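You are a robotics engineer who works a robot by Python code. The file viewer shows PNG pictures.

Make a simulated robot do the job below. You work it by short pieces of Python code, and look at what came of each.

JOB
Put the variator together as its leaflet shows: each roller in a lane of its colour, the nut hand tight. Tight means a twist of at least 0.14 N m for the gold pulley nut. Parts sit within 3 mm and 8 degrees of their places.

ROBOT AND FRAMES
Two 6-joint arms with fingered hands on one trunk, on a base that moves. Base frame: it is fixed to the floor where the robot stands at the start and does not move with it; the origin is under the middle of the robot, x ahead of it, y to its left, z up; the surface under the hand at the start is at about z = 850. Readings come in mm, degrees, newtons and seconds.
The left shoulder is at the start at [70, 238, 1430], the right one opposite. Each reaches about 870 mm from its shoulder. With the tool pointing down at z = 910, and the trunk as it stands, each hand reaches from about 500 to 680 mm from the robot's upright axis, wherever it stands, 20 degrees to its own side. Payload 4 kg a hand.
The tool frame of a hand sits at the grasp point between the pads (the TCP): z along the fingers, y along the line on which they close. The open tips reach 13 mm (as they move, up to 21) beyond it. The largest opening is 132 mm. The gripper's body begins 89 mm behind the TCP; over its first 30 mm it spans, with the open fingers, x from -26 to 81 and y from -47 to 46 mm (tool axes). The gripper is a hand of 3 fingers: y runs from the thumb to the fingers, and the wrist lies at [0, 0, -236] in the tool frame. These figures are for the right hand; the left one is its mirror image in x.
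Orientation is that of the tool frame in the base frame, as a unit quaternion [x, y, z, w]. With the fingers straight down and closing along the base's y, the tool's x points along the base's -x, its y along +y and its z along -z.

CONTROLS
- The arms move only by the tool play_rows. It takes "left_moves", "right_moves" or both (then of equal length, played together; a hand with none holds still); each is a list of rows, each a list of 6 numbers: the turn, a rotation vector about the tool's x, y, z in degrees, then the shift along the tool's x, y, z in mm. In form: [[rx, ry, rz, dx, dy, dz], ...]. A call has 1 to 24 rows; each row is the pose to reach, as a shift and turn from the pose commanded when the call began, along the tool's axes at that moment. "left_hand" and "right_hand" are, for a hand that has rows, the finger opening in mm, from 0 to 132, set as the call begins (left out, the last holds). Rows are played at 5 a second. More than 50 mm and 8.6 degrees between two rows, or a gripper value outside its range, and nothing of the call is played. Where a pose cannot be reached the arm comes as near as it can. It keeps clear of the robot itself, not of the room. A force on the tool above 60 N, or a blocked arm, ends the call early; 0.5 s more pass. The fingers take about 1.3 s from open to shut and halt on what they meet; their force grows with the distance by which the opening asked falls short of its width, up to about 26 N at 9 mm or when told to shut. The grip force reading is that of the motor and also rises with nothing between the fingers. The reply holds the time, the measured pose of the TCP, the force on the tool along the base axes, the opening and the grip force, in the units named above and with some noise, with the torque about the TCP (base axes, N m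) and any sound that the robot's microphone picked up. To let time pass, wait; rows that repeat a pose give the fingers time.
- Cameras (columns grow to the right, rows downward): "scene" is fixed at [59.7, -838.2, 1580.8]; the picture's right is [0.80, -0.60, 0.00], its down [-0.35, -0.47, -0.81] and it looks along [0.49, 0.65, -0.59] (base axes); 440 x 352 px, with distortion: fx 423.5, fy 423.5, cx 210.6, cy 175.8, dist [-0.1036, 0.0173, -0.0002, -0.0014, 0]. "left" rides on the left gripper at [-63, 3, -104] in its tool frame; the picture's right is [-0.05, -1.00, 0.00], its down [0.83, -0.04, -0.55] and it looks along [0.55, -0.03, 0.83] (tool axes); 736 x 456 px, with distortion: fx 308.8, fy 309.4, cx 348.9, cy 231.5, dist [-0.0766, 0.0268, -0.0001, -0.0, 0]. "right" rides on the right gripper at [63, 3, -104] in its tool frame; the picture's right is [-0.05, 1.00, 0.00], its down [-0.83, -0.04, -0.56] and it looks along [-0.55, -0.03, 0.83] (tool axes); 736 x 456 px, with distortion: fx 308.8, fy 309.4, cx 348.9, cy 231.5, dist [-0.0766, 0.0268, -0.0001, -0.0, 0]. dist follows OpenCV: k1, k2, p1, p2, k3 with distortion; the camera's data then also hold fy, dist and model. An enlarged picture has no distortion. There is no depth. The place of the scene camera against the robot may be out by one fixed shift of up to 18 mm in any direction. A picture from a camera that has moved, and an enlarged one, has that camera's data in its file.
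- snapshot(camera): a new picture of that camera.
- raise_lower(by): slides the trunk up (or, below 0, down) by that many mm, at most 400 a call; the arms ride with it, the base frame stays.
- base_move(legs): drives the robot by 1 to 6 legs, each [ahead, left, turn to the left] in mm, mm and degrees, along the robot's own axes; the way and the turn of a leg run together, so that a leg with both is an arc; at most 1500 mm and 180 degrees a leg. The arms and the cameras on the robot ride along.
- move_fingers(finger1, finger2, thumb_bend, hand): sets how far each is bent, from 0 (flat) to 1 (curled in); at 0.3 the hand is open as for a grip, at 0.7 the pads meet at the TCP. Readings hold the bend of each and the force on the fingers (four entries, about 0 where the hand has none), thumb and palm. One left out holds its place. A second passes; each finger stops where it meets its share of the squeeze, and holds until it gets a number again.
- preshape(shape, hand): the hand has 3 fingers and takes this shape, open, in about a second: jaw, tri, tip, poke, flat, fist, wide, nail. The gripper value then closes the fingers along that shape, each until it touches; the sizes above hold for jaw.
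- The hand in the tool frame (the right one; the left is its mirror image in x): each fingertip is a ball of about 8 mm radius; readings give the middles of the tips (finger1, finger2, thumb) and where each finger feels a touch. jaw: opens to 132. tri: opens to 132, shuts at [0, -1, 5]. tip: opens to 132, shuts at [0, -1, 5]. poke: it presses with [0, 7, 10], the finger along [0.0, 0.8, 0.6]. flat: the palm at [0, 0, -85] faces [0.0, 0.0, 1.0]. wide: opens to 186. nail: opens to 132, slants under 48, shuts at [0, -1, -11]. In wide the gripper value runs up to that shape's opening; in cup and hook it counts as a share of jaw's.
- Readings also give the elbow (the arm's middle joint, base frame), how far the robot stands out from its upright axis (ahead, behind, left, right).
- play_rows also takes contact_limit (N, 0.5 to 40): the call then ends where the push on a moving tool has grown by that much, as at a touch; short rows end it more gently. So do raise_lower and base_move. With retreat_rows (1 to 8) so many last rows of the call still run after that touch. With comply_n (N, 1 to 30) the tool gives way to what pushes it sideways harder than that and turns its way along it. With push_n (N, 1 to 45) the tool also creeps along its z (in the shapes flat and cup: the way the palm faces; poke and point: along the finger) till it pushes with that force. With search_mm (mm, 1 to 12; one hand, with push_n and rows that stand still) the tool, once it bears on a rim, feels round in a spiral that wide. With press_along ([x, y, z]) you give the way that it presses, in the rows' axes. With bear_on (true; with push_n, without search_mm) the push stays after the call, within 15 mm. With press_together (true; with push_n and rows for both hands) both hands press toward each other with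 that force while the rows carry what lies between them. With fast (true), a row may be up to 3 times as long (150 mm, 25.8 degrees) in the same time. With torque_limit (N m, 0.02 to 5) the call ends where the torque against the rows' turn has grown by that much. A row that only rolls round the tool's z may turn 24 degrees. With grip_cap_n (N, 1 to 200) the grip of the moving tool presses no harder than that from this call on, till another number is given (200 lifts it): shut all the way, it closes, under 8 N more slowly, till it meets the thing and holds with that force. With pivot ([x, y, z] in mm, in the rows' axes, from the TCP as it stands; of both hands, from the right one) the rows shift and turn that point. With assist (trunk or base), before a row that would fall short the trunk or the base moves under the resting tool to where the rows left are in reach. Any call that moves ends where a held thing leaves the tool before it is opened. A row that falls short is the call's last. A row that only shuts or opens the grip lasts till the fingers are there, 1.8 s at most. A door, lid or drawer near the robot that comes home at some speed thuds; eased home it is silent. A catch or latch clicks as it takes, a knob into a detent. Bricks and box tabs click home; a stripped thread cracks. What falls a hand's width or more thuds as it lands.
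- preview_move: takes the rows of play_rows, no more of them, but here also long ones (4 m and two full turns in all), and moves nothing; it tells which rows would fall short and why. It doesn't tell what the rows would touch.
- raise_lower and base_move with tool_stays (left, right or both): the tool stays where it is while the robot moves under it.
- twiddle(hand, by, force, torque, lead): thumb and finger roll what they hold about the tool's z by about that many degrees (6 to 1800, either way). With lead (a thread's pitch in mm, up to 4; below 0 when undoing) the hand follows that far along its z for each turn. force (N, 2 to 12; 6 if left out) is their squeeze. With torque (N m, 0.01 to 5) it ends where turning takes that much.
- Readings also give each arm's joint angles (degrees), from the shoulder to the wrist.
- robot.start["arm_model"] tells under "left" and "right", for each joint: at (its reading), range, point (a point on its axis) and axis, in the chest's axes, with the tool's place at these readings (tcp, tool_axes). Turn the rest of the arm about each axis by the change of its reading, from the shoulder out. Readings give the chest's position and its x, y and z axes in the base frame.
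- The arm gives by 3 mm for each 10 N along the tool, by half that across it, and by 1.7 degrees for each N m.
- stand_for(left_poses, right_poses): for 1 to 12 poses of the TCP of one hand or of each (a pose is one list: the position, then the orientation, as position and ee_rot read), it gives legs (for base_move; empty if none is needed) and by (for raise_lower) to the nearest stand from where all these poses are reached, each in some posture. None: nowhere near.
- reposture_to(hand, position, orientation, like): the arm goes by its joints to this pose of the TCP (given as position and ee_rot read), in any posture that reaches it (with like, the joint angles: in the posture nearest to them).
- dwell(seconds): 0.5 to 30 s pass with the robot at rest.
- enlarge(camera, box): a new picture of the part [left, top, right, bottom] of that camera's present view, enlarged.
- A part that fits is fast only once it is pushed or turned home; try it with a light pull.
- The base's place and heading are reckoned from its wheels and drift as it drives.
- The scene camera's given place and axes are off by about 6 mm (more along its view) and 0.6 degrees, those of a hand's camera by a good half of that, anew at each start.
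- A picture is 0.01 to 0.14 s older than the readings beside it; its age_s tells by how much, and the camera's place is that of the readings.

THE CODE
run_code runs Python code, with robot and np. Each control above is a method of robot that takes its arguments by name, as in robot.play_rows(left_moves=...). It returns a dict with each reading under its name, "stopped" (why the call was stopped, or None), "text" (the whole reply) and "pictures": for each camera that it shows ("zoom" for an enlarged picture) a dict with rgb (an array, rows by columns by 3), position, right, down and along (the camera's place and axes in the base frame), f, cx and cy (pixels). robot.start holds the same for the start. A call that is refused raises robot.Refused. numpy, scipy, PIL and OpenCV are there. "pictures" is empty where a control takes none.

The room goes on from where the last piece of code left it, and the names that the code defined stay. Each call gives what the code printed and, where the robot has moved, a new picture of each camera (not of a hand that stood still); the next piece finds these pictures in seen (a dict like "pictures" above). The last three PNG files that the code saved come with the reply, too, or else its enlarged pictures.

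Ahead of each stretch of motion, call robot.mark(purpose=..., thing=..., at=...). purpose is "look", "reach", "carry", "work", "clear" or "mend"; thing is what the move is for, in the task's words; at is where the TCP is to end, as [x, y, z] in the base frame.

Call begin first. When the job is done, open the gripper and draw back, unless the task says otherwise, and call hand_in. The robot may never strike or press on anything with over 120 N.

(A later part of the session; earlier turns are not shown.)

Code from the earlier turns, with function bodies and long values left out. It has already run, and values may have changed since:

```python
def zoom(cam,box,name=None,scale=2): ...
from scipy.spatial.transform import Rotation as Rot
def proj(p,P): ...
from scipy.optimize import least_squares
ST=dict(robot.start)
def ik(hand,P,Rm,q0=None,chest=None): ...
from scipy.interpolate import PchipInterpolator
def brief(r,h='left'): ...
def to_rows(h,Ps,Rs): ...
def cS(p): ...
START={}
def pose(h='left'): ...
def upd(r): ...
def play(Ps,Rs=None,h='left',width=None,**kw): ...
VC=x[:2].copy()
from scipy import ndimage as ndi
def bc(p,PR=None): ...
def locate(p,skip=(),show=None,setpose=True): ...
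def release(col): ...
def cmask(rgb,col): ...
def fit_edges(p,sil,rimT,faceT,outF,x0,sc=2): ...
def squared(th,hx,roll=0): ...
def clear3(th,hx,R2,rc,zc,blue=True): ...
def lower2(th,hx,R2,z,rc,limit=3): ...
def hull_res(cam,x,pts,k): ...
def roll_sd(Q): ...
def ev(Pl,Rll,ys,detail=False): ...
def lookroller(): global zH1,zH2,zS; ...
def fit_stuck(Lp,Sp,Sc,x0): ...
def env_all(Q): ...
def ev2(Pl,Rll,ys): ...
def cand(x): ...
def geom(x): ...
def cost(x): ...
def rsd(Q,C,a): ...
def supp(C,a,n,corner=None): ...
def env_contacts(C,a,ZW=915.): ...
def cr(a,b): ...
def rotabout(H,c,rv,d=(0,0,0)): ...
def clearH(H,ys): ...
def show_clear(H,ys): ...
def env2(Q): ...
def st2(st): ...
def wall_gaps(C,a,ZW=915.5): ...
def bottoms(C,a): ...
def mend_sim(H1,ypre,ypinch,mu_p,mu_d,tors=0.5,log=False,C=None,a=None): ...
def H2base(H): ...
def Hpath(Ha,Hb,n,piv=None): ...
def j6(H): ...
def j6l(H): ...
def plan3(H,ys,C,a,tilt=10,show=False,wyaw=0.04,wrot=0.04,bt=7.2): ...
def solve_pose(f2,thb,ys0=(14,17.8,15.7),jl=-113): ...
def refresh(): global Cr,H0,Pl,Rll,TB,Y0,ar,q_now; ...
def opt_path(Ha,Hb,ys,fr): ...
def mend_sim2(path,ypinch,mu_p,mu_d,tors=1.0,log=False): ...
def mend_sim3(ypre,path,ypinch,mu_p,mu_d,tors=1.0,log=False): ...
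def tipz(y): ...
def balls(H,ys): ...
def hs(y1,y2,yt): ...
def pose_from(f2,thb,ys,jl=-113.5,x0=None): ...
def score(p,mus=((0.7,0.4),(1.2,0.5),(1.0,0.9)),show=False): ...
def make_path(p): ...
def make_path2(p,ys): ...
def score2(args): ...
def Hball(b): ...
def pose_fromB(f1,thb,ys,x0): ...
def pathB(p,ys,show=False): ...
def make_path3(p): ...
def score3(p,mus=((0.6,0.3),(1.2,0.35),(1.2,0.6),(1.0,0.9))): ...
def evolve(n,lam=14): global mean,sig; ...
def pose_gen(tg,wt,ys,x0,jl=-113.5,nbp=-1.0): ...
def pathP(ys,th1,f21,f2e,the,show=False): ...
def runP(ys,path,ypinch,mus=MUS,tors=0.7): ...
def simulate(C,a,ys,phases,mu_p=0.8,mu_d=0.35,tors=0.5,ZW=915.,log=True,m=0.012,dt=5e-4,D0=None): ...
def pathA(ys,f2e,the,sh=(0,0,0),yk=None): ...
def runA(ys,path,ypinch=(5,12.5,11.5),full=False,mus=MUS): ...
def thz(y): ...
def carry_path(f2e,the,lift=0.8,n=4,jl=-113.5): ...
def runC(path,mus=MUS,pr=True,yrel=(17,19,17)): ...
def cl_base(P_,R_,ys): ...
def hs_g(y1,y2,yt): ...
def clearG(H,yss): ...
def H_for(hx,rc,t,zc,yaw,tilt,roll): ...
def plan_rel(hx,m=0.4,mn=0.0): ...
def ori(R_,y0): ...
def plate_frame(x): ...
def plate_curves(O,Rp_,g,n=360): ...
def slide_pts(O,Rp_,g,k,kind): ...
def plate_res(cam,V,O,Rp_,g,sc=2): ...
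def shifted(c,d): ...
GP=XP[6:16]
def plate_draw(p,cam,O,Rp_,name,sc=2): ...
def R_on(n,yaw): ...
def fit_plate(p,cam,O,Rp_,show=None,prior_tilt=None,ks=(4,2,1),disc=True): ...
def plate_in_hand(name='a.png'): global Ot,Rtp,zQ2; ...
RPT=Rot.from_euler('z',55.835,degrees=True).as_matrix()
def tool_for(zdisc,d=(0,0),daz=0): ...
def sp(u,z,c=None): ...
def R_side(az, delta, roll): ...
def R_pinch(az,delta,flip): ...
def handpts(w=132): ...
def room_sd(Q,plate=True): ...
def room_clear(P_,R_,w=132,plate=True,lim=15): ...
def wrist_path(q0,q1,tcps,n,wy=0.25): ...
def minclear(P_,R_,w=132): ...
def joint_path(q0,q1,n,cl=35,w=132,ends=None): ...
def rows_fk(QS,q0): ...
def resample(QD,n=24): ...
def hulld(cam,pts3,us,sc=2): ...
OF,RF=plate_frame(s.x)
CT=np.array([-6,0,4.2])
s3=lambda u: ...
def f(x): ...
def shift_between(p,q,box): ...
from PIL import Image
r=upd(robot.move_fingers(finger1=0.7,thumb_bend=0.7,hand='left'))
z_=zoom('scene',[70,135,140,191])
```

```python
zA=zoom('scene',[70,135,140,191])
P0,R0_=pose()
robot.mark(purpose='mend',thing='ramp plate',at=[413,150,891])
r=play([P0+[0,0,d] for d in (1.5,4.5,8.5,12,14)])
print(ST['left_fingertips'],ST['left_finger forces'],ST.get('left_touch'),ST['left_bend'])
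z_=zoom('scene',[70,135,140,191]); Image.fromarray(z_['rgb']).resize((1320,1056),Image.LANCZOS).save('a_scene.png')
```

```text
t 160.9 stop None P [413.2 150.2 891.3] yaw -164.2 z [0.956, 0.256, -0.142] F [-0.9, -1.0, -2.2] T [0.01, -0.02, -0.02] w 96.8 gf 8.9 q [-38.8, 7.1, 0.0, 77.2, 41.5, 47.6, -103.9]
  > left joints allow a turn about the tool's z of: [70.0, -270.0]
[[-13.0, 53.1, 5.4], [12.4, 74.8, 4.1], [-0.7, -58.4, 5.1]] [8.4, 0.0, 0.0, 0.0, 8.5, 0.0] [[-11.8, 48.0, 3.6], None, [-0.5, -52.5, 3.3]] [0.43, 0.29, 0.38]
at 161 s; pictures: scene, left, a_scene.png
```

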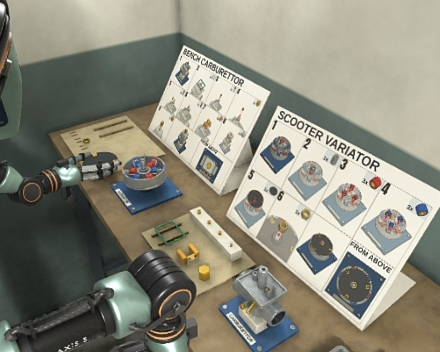

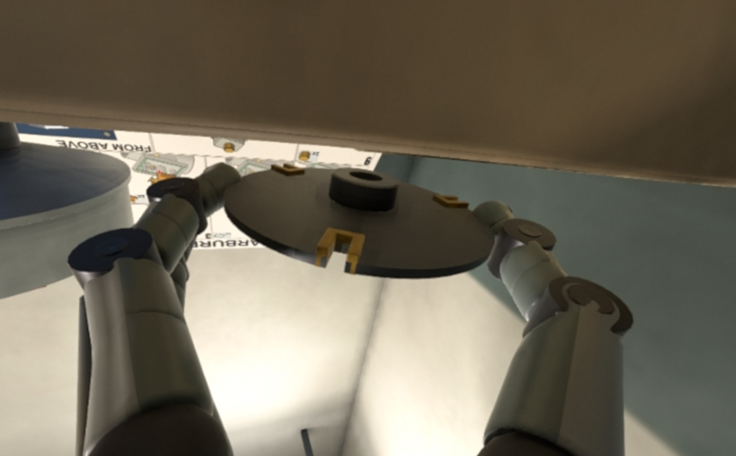

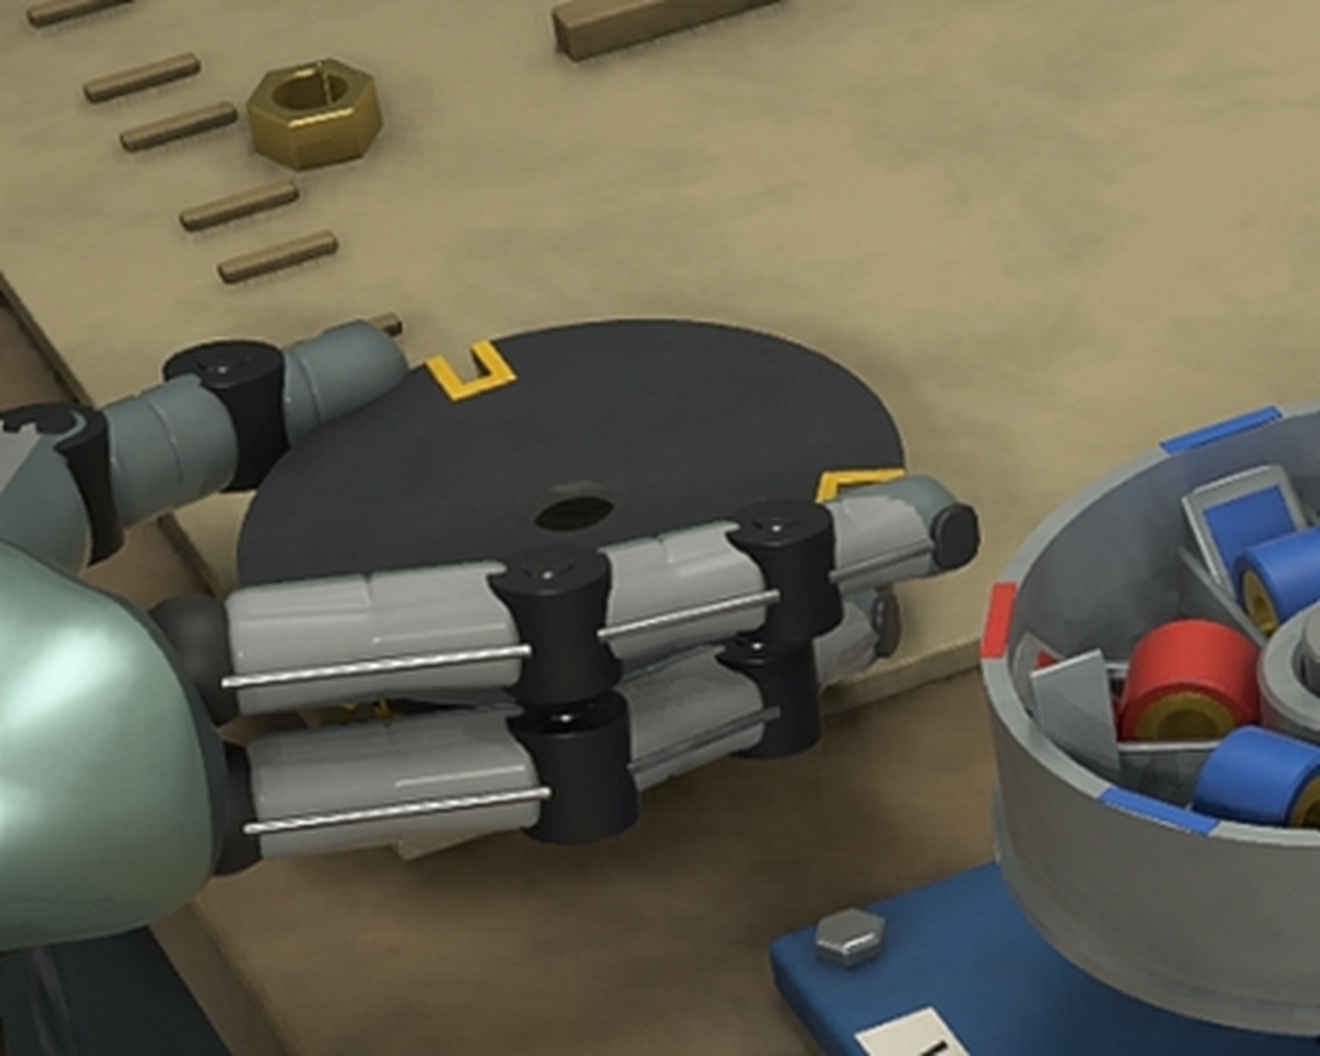

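```python
zH=zoom('left',[200,130,520,330]); cH=bc(zH)
print(OF,RF.round(3))
P,Rm=pose()
Rp0=Rm.T@RF; 
O0=P+Rm@np.array([-6.2-1.5,-2.3,2.5])
O1,R1=fit_plate(zH,cH,O0,RF,show='a_fit.png')
Oh=Rm.T@(O1-P); Rh=Rm.T@R1; print(O1,R1.round(3)); print(Oh.round(2)); print(Rh.round(3))
```

```text
[417.01 150.06 872.  ] [[ 0.83  0.56  0.  ]
 [-0.56  0.83 -0.  ]
 [-0.01  0.    1.  ]]
plate n 78 med 0.126 corr [-1.77 -1.15  0.3   0.1  -0.31  0.01]
[412.35 150.84 883.43] [[ 0.83  0.56 -0.  ]
 [-0.56  0.83 -0.01]
 [-0.    0.01  1.  ]]
[-7.76 -1.65  0.47]
[[ 0.01  0.18  0.98]
 [ 0.76 -0.64  0.11]
 [ 0.65  0.75 -0.14]]
at 161 s; pictures: a_fit.png
```

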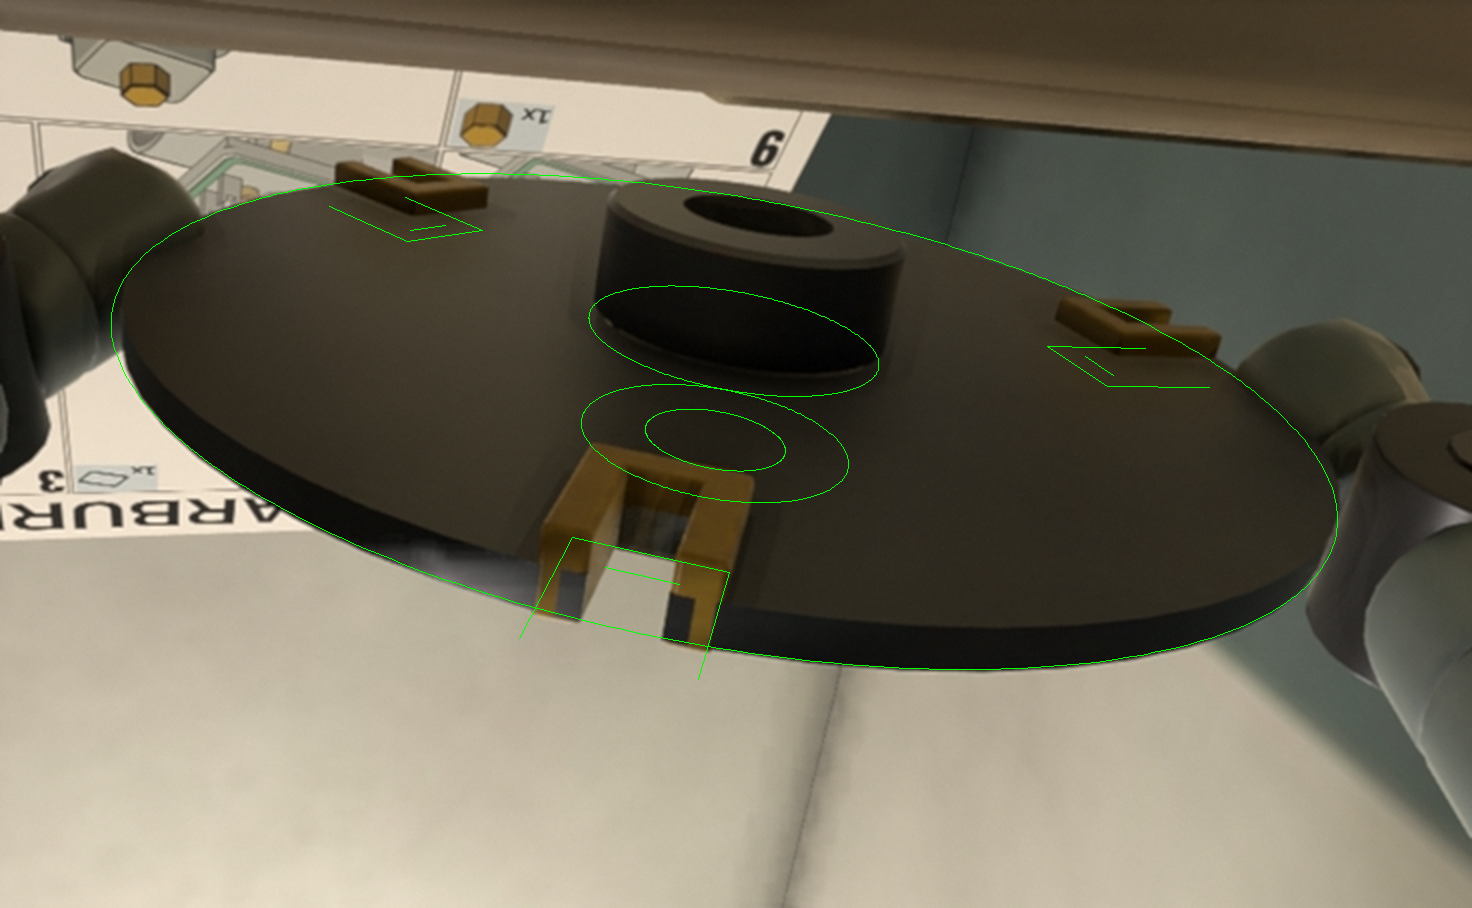

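```python
def fit2(p,cam,O,Rp_,show=None,ks=(2.5,1.2,0.7),mask=None):
    im=ndi.gaussian_filter(p['rgb'].astype(float),(.7,.7,0)); L=np.log(im.mean(2)+15); Y=(im[...,0]+im[...,1]-2*im[...,2])/(im.sum(2)+20)*2; H,W=L.shape
    sc=cam['f']/((O-cam['position'])@cam['along']); x=np.zeros(6); g=GP
    PR=lambda x:(O+x[:3],Rot.from_rotvec(np.radians(x[3:])).as_matrix()@Rp_)
    cp=Rp_.T@(cam['position']-O); M=[]
    for a in np.radians(np.arange(0,360,3)):
        d=np.array([np.cos(a),np.sin(a),0]); near=(cp-d*g[0])@d
        if abs((np.degrees(a)+60)%120-60)<=9: continue
        if near>12: M.append((d*g[0]-[0,0,3.],d,L,0,1)); M.append((d*g[0],d,L,-1,.7))
        elif near<-5: M.append((d*g[0],d,L,0,1))
    for a in np.radians(np.arange(0,360,10)):
        d=np.array([np.cos(a),np.sin(a),0]); M.append((d*g[3]+[0,0,g[2]],d,L,1,1))
    for k in range(3):
        Rk=Rot.from_euler('z',120*k,degrees=True).as_matrix()
        for s in(-1,1):
            n_=Rk@[0,s,0.]
            for r_ in np.linspace(39.5,48.5,7):
                X=Rk@[r_,s*g[7],g[4]]
                if (cp-X)@n_>0: X=Rk@[r_,s*g[7],0.]
                M.append((X,n_,Y,-1,1.3))
        for t in np.linspace(-3.5,3.5,5):
            n_=Rk@[-1.,0,0]; X=Rk@[g[5],t,g[4]]
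            if (cp-X)@n_>0: X=Rk@[g[5],t,0.]
            M.append((X,n_,Y,-1,1))
    for k in ks:
        O1,R1=PR(x); A=[];B=[];N=[];Wt=[]; ts=np.arange(-k*sc,k*sc+.01,.25)
        for X,d,mp_,sg,w in M:
            tg=np.cross([0,0,1.],d); uv,u2,u3=proj(cam,[O1+R1@X,O1+R1@(X+.2*tg),O1+R1@(X+.2*d)]); e=(u2-uv)/np.linalg.norm(u2-uv); n=np.array([e[1],-e[0]]); n*=np.sign(n@(u3-uv))
            if not(k*sc<uv[0]<W-k*sc and k*sc<uv[1]<H-k*sc): continue
            xy=uv+ts[:,None]*n; pr=ndi.map_coordinates(mp_,[xy[:,1],xy[:,0]],order=1); gr=np.gradient(pr)*4; gr=np.abs(gr) if sg==0 else sg*gr; j=np.argmax(gr)
            if gr[j]>(0.04 if mp_ is L else 0.06) and 0<j<len(ts)-1: A.append(X);B.append(xy[j]);N.append(n);Wt.append(w)
        A,B,N,Wt=map(np.array,(A,B,N,Wt))
        def fr(x): O1,R1=PR(x); return np.r_[((proj(cam,O1+A@R1.T)-B)*N).sum(1)/sc/0.12*Wt,x[:3]/4,x[3:]/4]
        s=least_squares(fr,x,loss='cauchy',f_scale=1.2); x=s.x
    print('plate n',len(A),'med',round(float(np.median(np.abs(s.fun[:-6])))*.12,3),'corr',x.round(2))
    if show: plate_draw(p,cam,*PR(x),show)
    return PR(x)
RFf=RF@np.diag([1.,-1,-1])
O1,R1=fit2(zH,cH,P+Rm@np.array([-8.5,-2.3,2.0]),RFf,ks=(4,2.5,1.2,.7))
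O1,R1=fit2(zH,cH,O1,R1,show='a_fit.png')
Oh=Rm.T@(O1-P); Rh=Rm.T@R1; print(O1,R1.round(3)); print(Oh.round(2)); print(Rh.round(3))
```

```text
plate n 196 med 0.106 corr [ 0.12 -0.2   0.4   0.48 -1.9  -0.34]
plate n 195 med 0.106 corr [ 0.01  0.01  0.01 -0.    0.01 -0.01]
[413.69 151.57 882.82] [[ 0.82 -0.57  0.03]
 [-0.57 -0.82  0.01]
 [ 0.02 -0.03 -1.  ]]
[-8.11 -2.04  2.02]
[[ 0.03 -0.2  -0.98]
 [ 0.77  0.63 -0.11]
 [ 0.64 -0.75  0.17]]
at 161 s; pictures: a_fit.png
```

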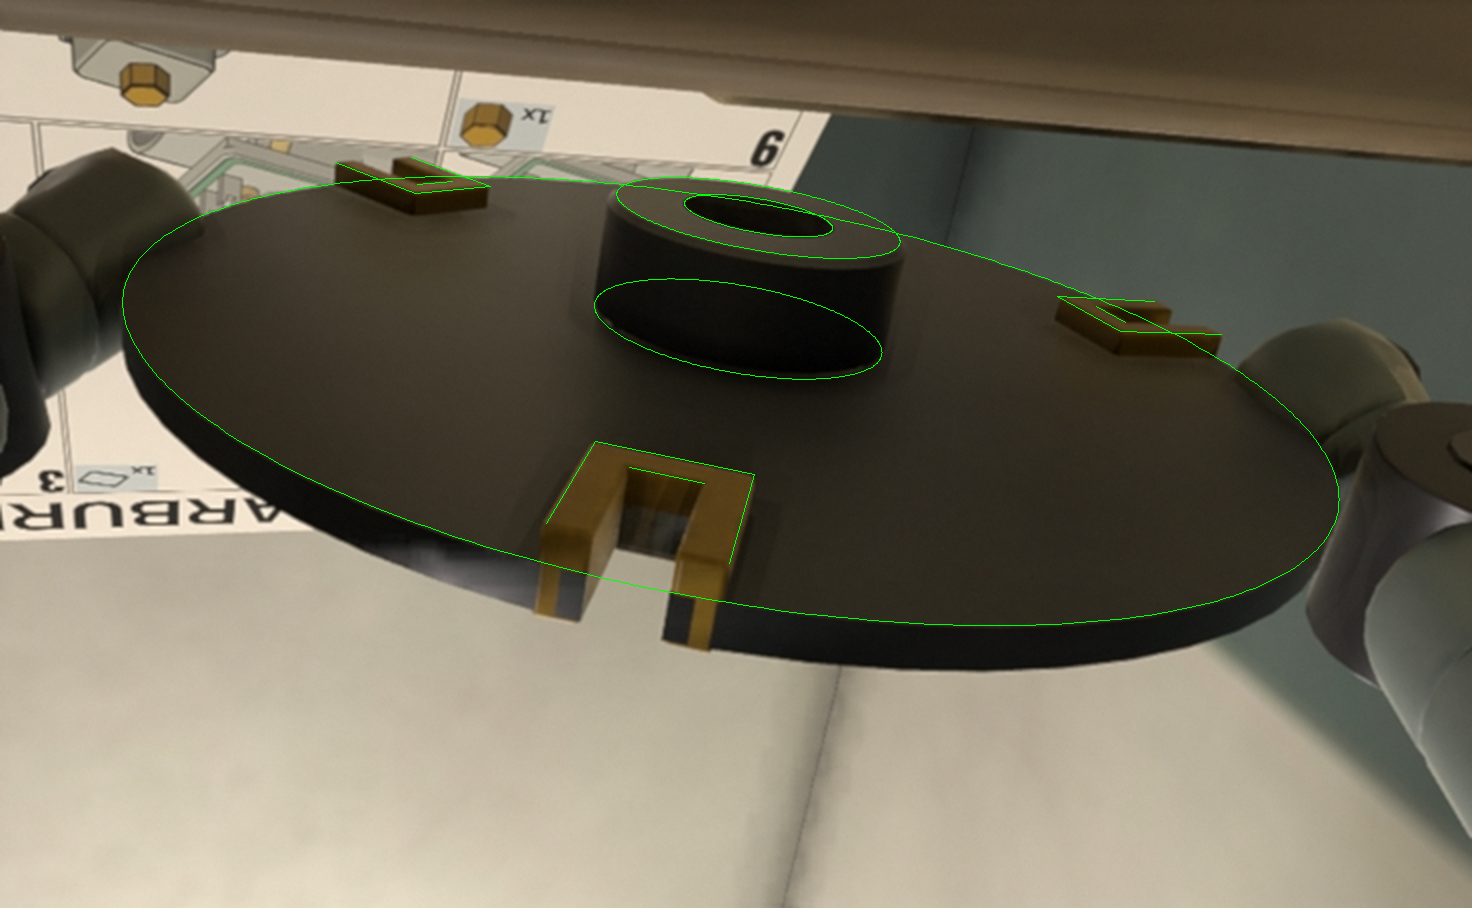

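```python
print(RPT.round(3),CT,VC)
def mount(Oh,Rh,ztop,near=None,dxy=(0,0),dyaw=0):
    best=None
    for k in range(3):
        Rp_=Rot.from_euler('z',120*k+dyaw,degrees=True).as_matrix()@RPT; Rt_=Rp_@Rh.T; az=np.degrees(np.arctan2(Rt_[1,2],Rt_[0,2]))
        if best is None or abs(az-7)<abs(best[0]-7): best=(az,Rt_)
    az,Rt_=best; return np.r_[np.array(VC[:2])+dxy,ztop]-Rt_@Oh,Rt_,az
for zt in (972,940):
    Pm,Rmm,az=mount(Oh,Rh,zt); q,e,pts=ik('left',Pm,Rmm,q0=[-29,-8,0,74,15,58,73]); print(Pm,az,Rmm[:,2],q.round(1),round(e,2),np.round(pts[3]),np.round(pts[4]))
```

```text
[[ 0.56 -0.83  0.  ]
 [ 0.83  0.56  0.  ]
 [ 0.    0.    1.  ]] [-6.   0.   4.2] [469.69  -6.83]
[469.01  -5.75 963.49] 6.199826715855972 [0.98 0.11 0.17] [-29.4  -7.4   0.   74.3  14.7  57.8  79.3] 0.0 [  42.   23. 1166.] [  90.    6. 1074.]
[469.01  -5.75 931.49] 6.199826715855972 [0.98 0.11 0.17] [-24.   -6.5   0.   62.6  15.   64.   80.8] 0.0 [  70.   22. 1154.] [ 108.    6. 1057.]
at 161 s; pictures: none, as the robot has not moved
```

```python
from scipy.spatial.transform import Slerp
Rz=lambda a:Rot.from_euler('z',a,degrees=True).as_matrix()
P0,R0_=pose(); Pm,Rmm,az=mount(Oh,Rh,975)
Rend=Rot.from_euler('z',6,degrees=True).as_matrix()@Rmm
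sl=Slerp([0,1],Rot.from_matrix([R0_,Rend@Rz(180)]))
N=34
w=np.r_[np.zeros(5),[.2,.45,.7,.9],np.ones(N-13),[.9,.7,.45,.2]]; sR=np.cumsum(w)/w.sum()
zs=PchipInterpolator([0,2,6,11,16,N],[P0[2],P0[2]+9,P0[2]+42,965,972,972])(np.arange(1,N+1))
xs=PchipInterpolator([0,16,N],[P0[0],P0[0]+5,P0[0]+25])(np.arange(1,N+1)); ys=PchipInterpolator([0,16,N],[P0[1],P0[1],P0[1]-12])(np.arange(1,N+1))
FP=[np.array(v) for v in zip(xs,ys,zs)]; FR=[sl(min(s,1)).as_matrix()@Rz(-180*s) for s in sR]
q=np.array(ST['left_joint angles'])
for i,(p_,r_) in enumerate(zip(FP,FR)):
    q,e,pts=ik('left',p_,r_,q0=q)
    if i%2: print(i,p_.round(),round(180*sR[i]),q.round(),round(e,1),room_clear(p_,r_,plate=False,lim=30), round(np.degrees(Rot.from_matrix(FR[i-1].T@r_).magnitude()),1))
print(robot.preview_move(left_moves=to_rows('left',FP[:18],FR[:18]))['text'][:300])
```

```text
1 [413. 150. 900.] 0 [ -40.    7.    0.   80.   43.   46. -105.] 0.0 {'drum': 26, 'table': 8, 'mat': 27, 'base': 22} 0.0
3 [414. 150. 916.] 0 [ -42.    8.    0.   84.   45.   45. -108.] 0.0 {'drum': 26, 'table': 13} 0.0
5 [414. 150. 933.] 1 [ -45.    9.    0.   89.   48.   43. -109.] 0.0 {'drum': 26, 'table': 24} 1.4
7 [415. 150. 949.] 10 [ -46.    9.    0.   93.   49.   43. -103.] 0.0 {'drum': 30} 5.0
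9 [415. 150. 961.] 23 [-47.   9.   0.  95.  49.  44. -90.] 0.0 {} 7.1
11 [416. 150. 967.] 37 [-47.  10.   0.  95.  48.  45. -75.] 0.0 {} 7.1
13 [417. 150. 971.] 51 [-47.  10.   0.  94.  47.  46. -59.] 0.0 {} 7.1
15 [418. 150. 972.] 65 [-46.  10.   0.  93.  45.  48. -44.] 0.0 {} 7.1
17 [419. 150. 972.] 79 [-45.  10.   0.  91.  44.  50. -28.] 0.0 {'mat': 28} 7.1
19 [421. 149. 972.] 94 [-44.   9.   0.  89.  42.  51. -13.] 0.0 {'mat': 29} 7.1
21 [423. 148. 972.] 108 [-43.   9.   0.  88.  40.  53.   3.] 0.0 {} 7.1
23 [425. 147. 972.] 122 [-42.   9.   0.  86.  39.  54.  18.] 0.0 {} 7.1
25 [427. 146. 972.] 136 [-41.   9.   0.  84.  37.  56.  33.] 0.0 {} 7.1
27 [430. 144. 972.] 150 [-40.   9.   0.  82.  36.  58.  48.] 0.0 {'drum': 20} 7.1
29 [432. 142. 972.] 164 [-39.   8.   0.  81.  35.  59.  63.] 0.0 {'drum': 18} 7.1
31 [435. 140. 972.] 175 [-37.   8.   0.  79.  34.  61.  75.] 0.0 {'drum': 25} 5.0
33 [438. 138. 972.] 180 [-37.   8.   0.  79.  33.  61.  80.] 0.0 {'drum': 29} 1.4
every row is in reach
left fingertips at the last pose, as now bent (base frame): [[428.0, 135.0, 1025.0], [421.0, 157.0, 1048.0], [422.0, 155.0, 915.0]]
at 161 s; pictures: scene
```

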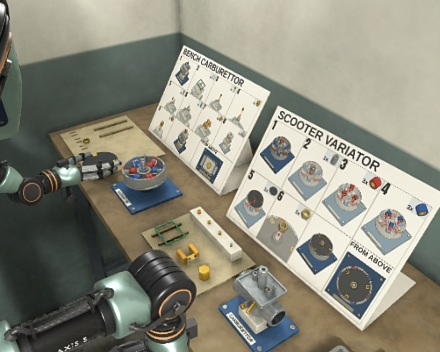

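```python
robot.mark(purpose='mend',thing='ramp plate',at=FP[-1].round().tolist())
r=play(FP[:18],FR[:18]); print(ST['left_finger forces'],ST.get('left_touch'))
ff=ST['left_finger forces']
if r['stopped'] is None and ff[0]>4 and ff[4]>4:
    START['left']=(FP[17],FR[17]); r=play(FP[18:],FR[18:]); print(ST['left_finger forces'],ST.get('left_touch'))
```

```text
t 164.9 stop None P [419.8 149.4 972.6] yaw -167.0 z [0.972, 0.236, 0.001] F [-0.4, 0.6, -1.2] T [0.01, -0.01, -0.01] w 96.8 gf 8.6 q [-45.8, 9.4, 0.0, 91.3, 43.1, 49.8, -27.8]
  > left joints allow a turn about the tool's z of: [140.0, -200.0]
[7.9, 0.1, 0.1, 0.0, 9.7, 0.0] [[-11.4, 47.5, 4.9], None, [-1.1, -53.0, 1.9]]
t 168.7 stop None P [438.8 138.1 971.7] yaw 11.0 z [0.963, 0.207, 0.174] F [0.2, 0.2, -2.6] T [0.0, 0.02, 0.01] w 96.8 gf 8.4 q [-37.3, 7.8, 0.0, 79.0, 33.2, 61.0, 80.3]
  > left joints allow a turn about the tool's z of: [250.0, -90.0]
[8.8, 0.1, 0.0, 0.1, 8.7, 0.1] [[-11.4, 46.8, 4.3], None, [-0.6, -52.7, 2.0]]
at 169 s; pictures: scene, left
```

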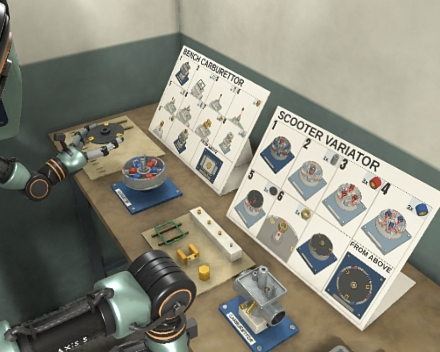

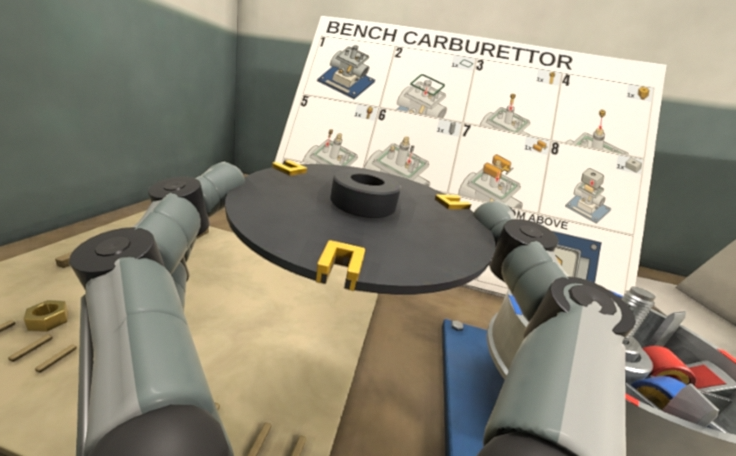

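```python
def inhand(Oh,Rh,show='a_fit.png'):
    zH=zoom('left',[200,130,520,330]); cH=bc(zH); P,Rm=pose()
    O1,R1=fit2(zH,cH,P+Rm@Oh,Rm@Rh,ks=(5,4,2.5,1.2)); O1,R1=fit2(zH,cH,O1,R1,show=show)
    Oh=Rm.T@(O1-P); Rh=Rm.T@R1; print('O',O1,'n',R1[:,2].round(3),'slot az',round(float(np.degrees(np.arctan2(R1[1,0],R1[0,0]))%120),2),'Oh',Oh.round(2),'nh',Rh[:,2].round(3)); return Oh,Rh
Oh_a,Rh_a=Oh,Rh
Oh,Rh=inhand(Oh,Rot.from_euler('y',-4,degrees=True).as_matrix()@Rh)
```

```text
plate n 205 med 0.092 corr [-0.59 -0.89 -0.86  0.08 -0.12 -0.28]
plate n 197 med 0.083 corr [ 0.01 -0.    0.    0.   -0.01  0.02]
O [438.99 136.21 979.36] n [-0.07 -0.01  1.  ] slot az 61.99 Oh [-7.32 -2.7   1.13] nh [-0.99 -0.11  0.1 ]
at 169 s; pictures: a_fit.png
```

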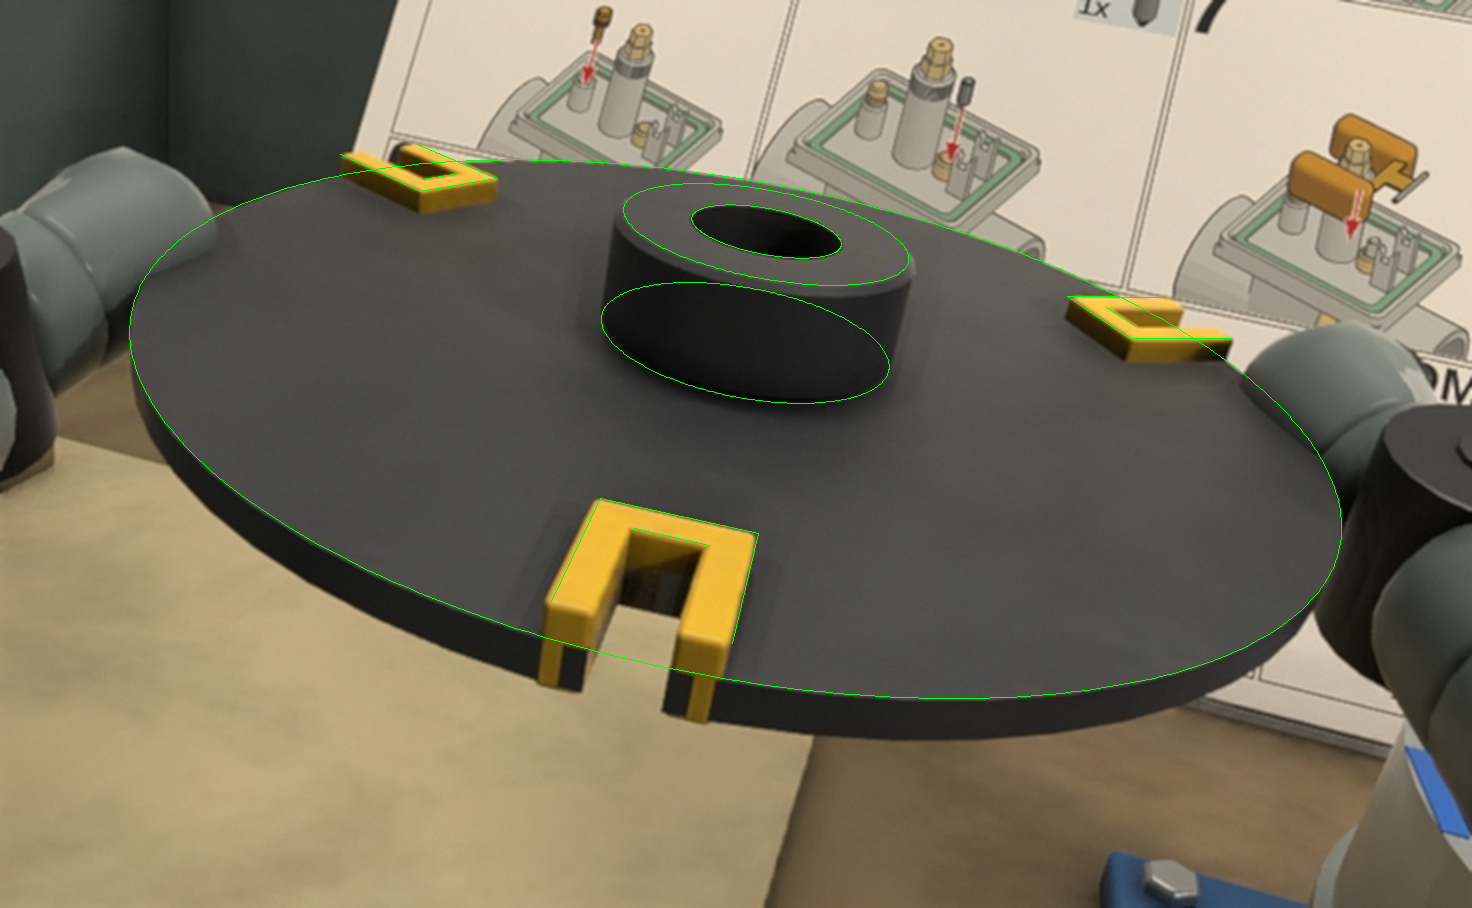

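```python
def smooth(Pw,R1,n,ease=(.3,.7)):
    P0,R0_=pose(); X=np.array([P0]+list(Pw)); s=np.r_[0,np.cumsum(np.linalg.norm(np.diff(X,axis=0),axis=1)+1e-6)]; f=PchipInterpolator(s,X)
    w=np.ones(n); e=np.array(ease); 
    if n>=2*len(e): w[:len(e)]=e; w[-len(e):]=e[::-1]
    u=np.cumsum(w)/w.sum(); sl=Slerp([0,1],Rot.from_matrix([R0_,R1]))
    return [f(v*s[-1]) for v in u],[sl(min(v,1)).as_matrix() for v in u]
Pm,Rmm,az=mount(Oh,Rh,970); P0,_=pose()
Ps,Rs=smooth([np.array([452,80,976.]),np.array([466,25,974.]),Pm],Rmm,15)
print(Pm,az)
for p_,r_ in zip(Ps,Rs): print(p_.round(),room_clear(p_,r_,w=110,plate=False,lim=30),end='; ')
t=robot.preview_move(left_moves=to_rows('left',Ps,Rs))['text']; print(t[:300])
```

```text
[469.13  -4.97 962.36] 6.042923467071681
[440. 135. 972.] {}; [441. 127. 973.] {'drum': 29}; [444. 116. 974.] {'drum': 27}; [446. 105. 975.] {'drum': 25}; [449.  94. 976.] {'drum': 23}; [451.  82. 976.] {'drum': 23, 'shaft': 26}; [454.  71. 976.] {'drum': 23, 'shaft': 20}; [457.  60. 976.] {'drum': 22, 'shaft': 18}; [461.  49. 975.] {'drum': 21, 'shaft': 18}; [464.  38. 975.] {'drum': 17, 'shaft': 21}; [466.  27. 974.] {'drum': 13, 'shaft': 26}; [467.  16. 972.] {'drum': 10}; [468.   6. 968.] {'drum': 7}; [469.  -2. 964.] {'drum': 2}; [469.  -5. 962.] {'drum': -1}; every row is in reach
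left fingertips at the last pose, as now bent (base frame): [[467.0, 48.0, 970.0], [466.0, 68.0, 944.0], [477.0, -63.0, 970.0]]
at 169 s; pictures: scene
```

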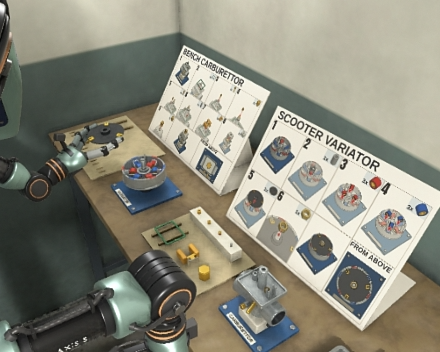

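```python
robot.mark(purpose='carry',thing='ramp plate',at=Pm.round().tolist())
r=play(Ps,Rs); print(ST['left_finger forces'],ST.get('left_touch'))
Oh,Rh=inhand(Oh,Rh)
z_=zoom('scene',[108,135,178,191]); Image.fromarray(z_['rgb']).resize((1320,1056),Image.LANCZOS).save('a_scene.png')
```

```text
t 172.0 stop None P [469.   -5.7 961.7] yaw 5.4 z [0.989, 0.104, 0.108] F [-0.1, 0.1, -1.3] T [0.01, -0.01, 0.02] w 96.7 gf 8.7 q [-32.3, -8.0, 0.0, 79.6, 15.6, 51.8, 78.0]
  > left joints allow a turn about the tool's z of: [250.0, -90.0]
[8.7, 0.1, 0.1, 0.0, 8.6, 0.1] [[-10.6, 47.2, 4.7], None, [-0.9, -53.5, 2.0]]
plate n 204 med 0.102 corr [-0.46  0.01 -0.47  0.22 -3.18 -0.02]
plate n 190 med 0.091 corr [-0.01  0.01 -0.    0.01  0.    0.05]
O [469.04  -7.56 968.88] n [-0.06 -0.01  1.  ] slot az 55.91 Oh [-6.92 -2.59  0.62] nh [-0.99 -0.1   0.05]
at 172 s; pictures: scene, left, a_fit.png, a_scene.png
```

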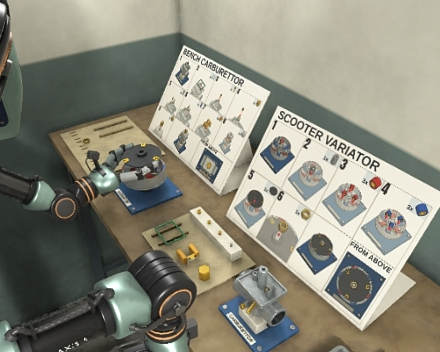

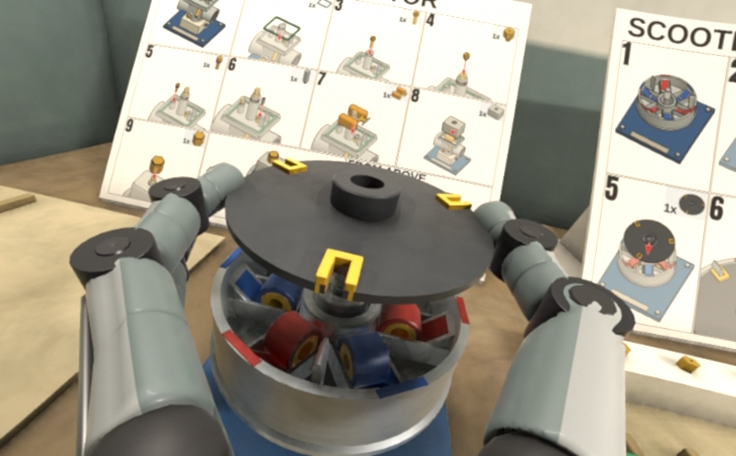

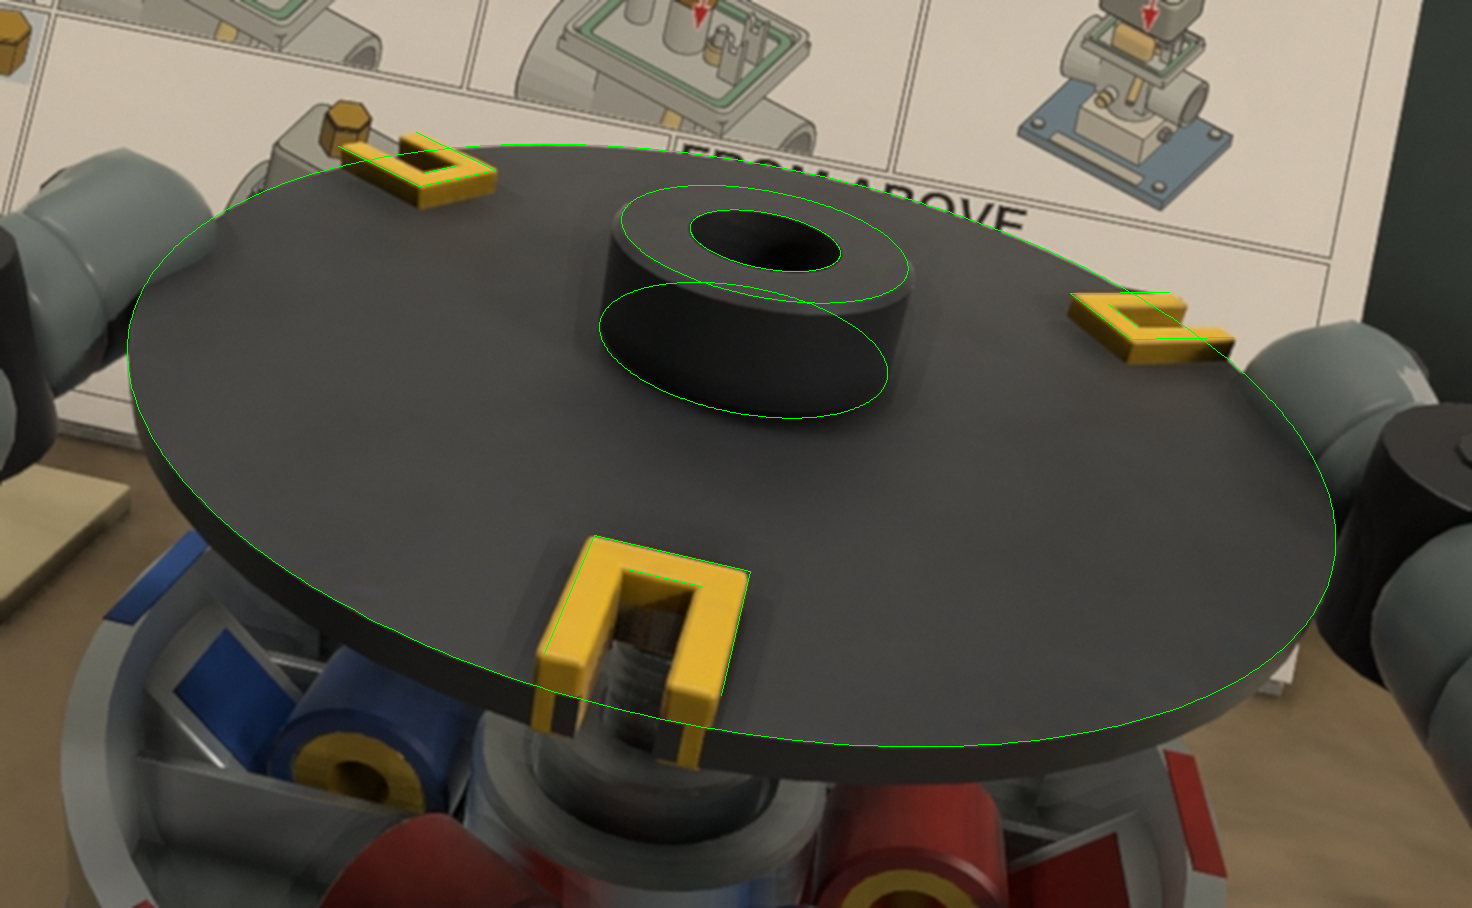

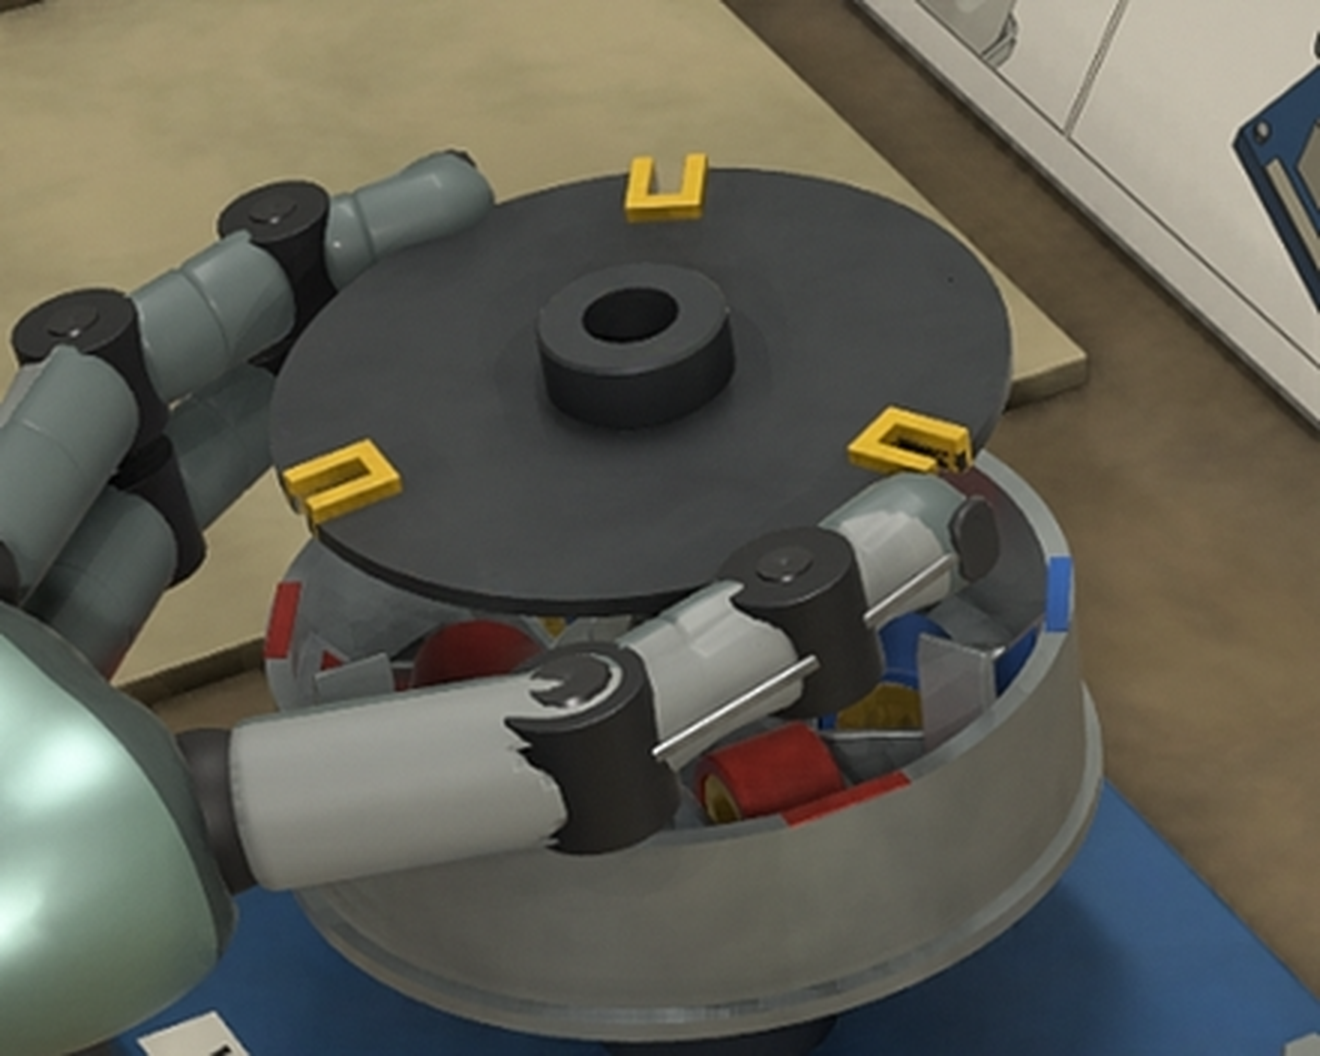

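```python
zS=z_; P_read=pose()
O_s,R_s=fit2(zS,cS(zS),P_read[0]+P_read[1]@Oh,P_read[1]@Rh,show='a_fitS.png'); print('scene',O_s,R_s[:,2].round(3),np.degrees(np.arctan2(R_s[1,0],R_s[0,0]))%120)
zD=zoom('left',[190,210,500,456])
PL=locate(zD,show='a_loc.png',setpose=False); print(PL[0],P_read[0])
print('plate by locate',PL[0]+PL[1]@Oh, (PL[1]@Rh)[:,2], np.degrees(np.arctan2((PL[1]@Rh)[1,0],(PL[1]@Rh)[0,0]))%120)
```

```text
plate n 183 med 0.092 corr [ 2.14  3.01 -1.35 -0.21  0.19  0.29]
scene [471.17  -4.55 967.52] [-0.06 -0.    1.  ] 56.203237424575896
locate n 101 med mm 0.11 corr [0.19, -0.61, 0.74, -0.19, 0.25, -0.4]
[469.19  -6.31 962.44] [469.   -5.7 961.7]
plate by locate [469.25  -8.15 969.62] [-0.06 -0.    1.  ] 55.50366256111562
at 172 s; pictures: a_fitS.png, a_loc.png
```

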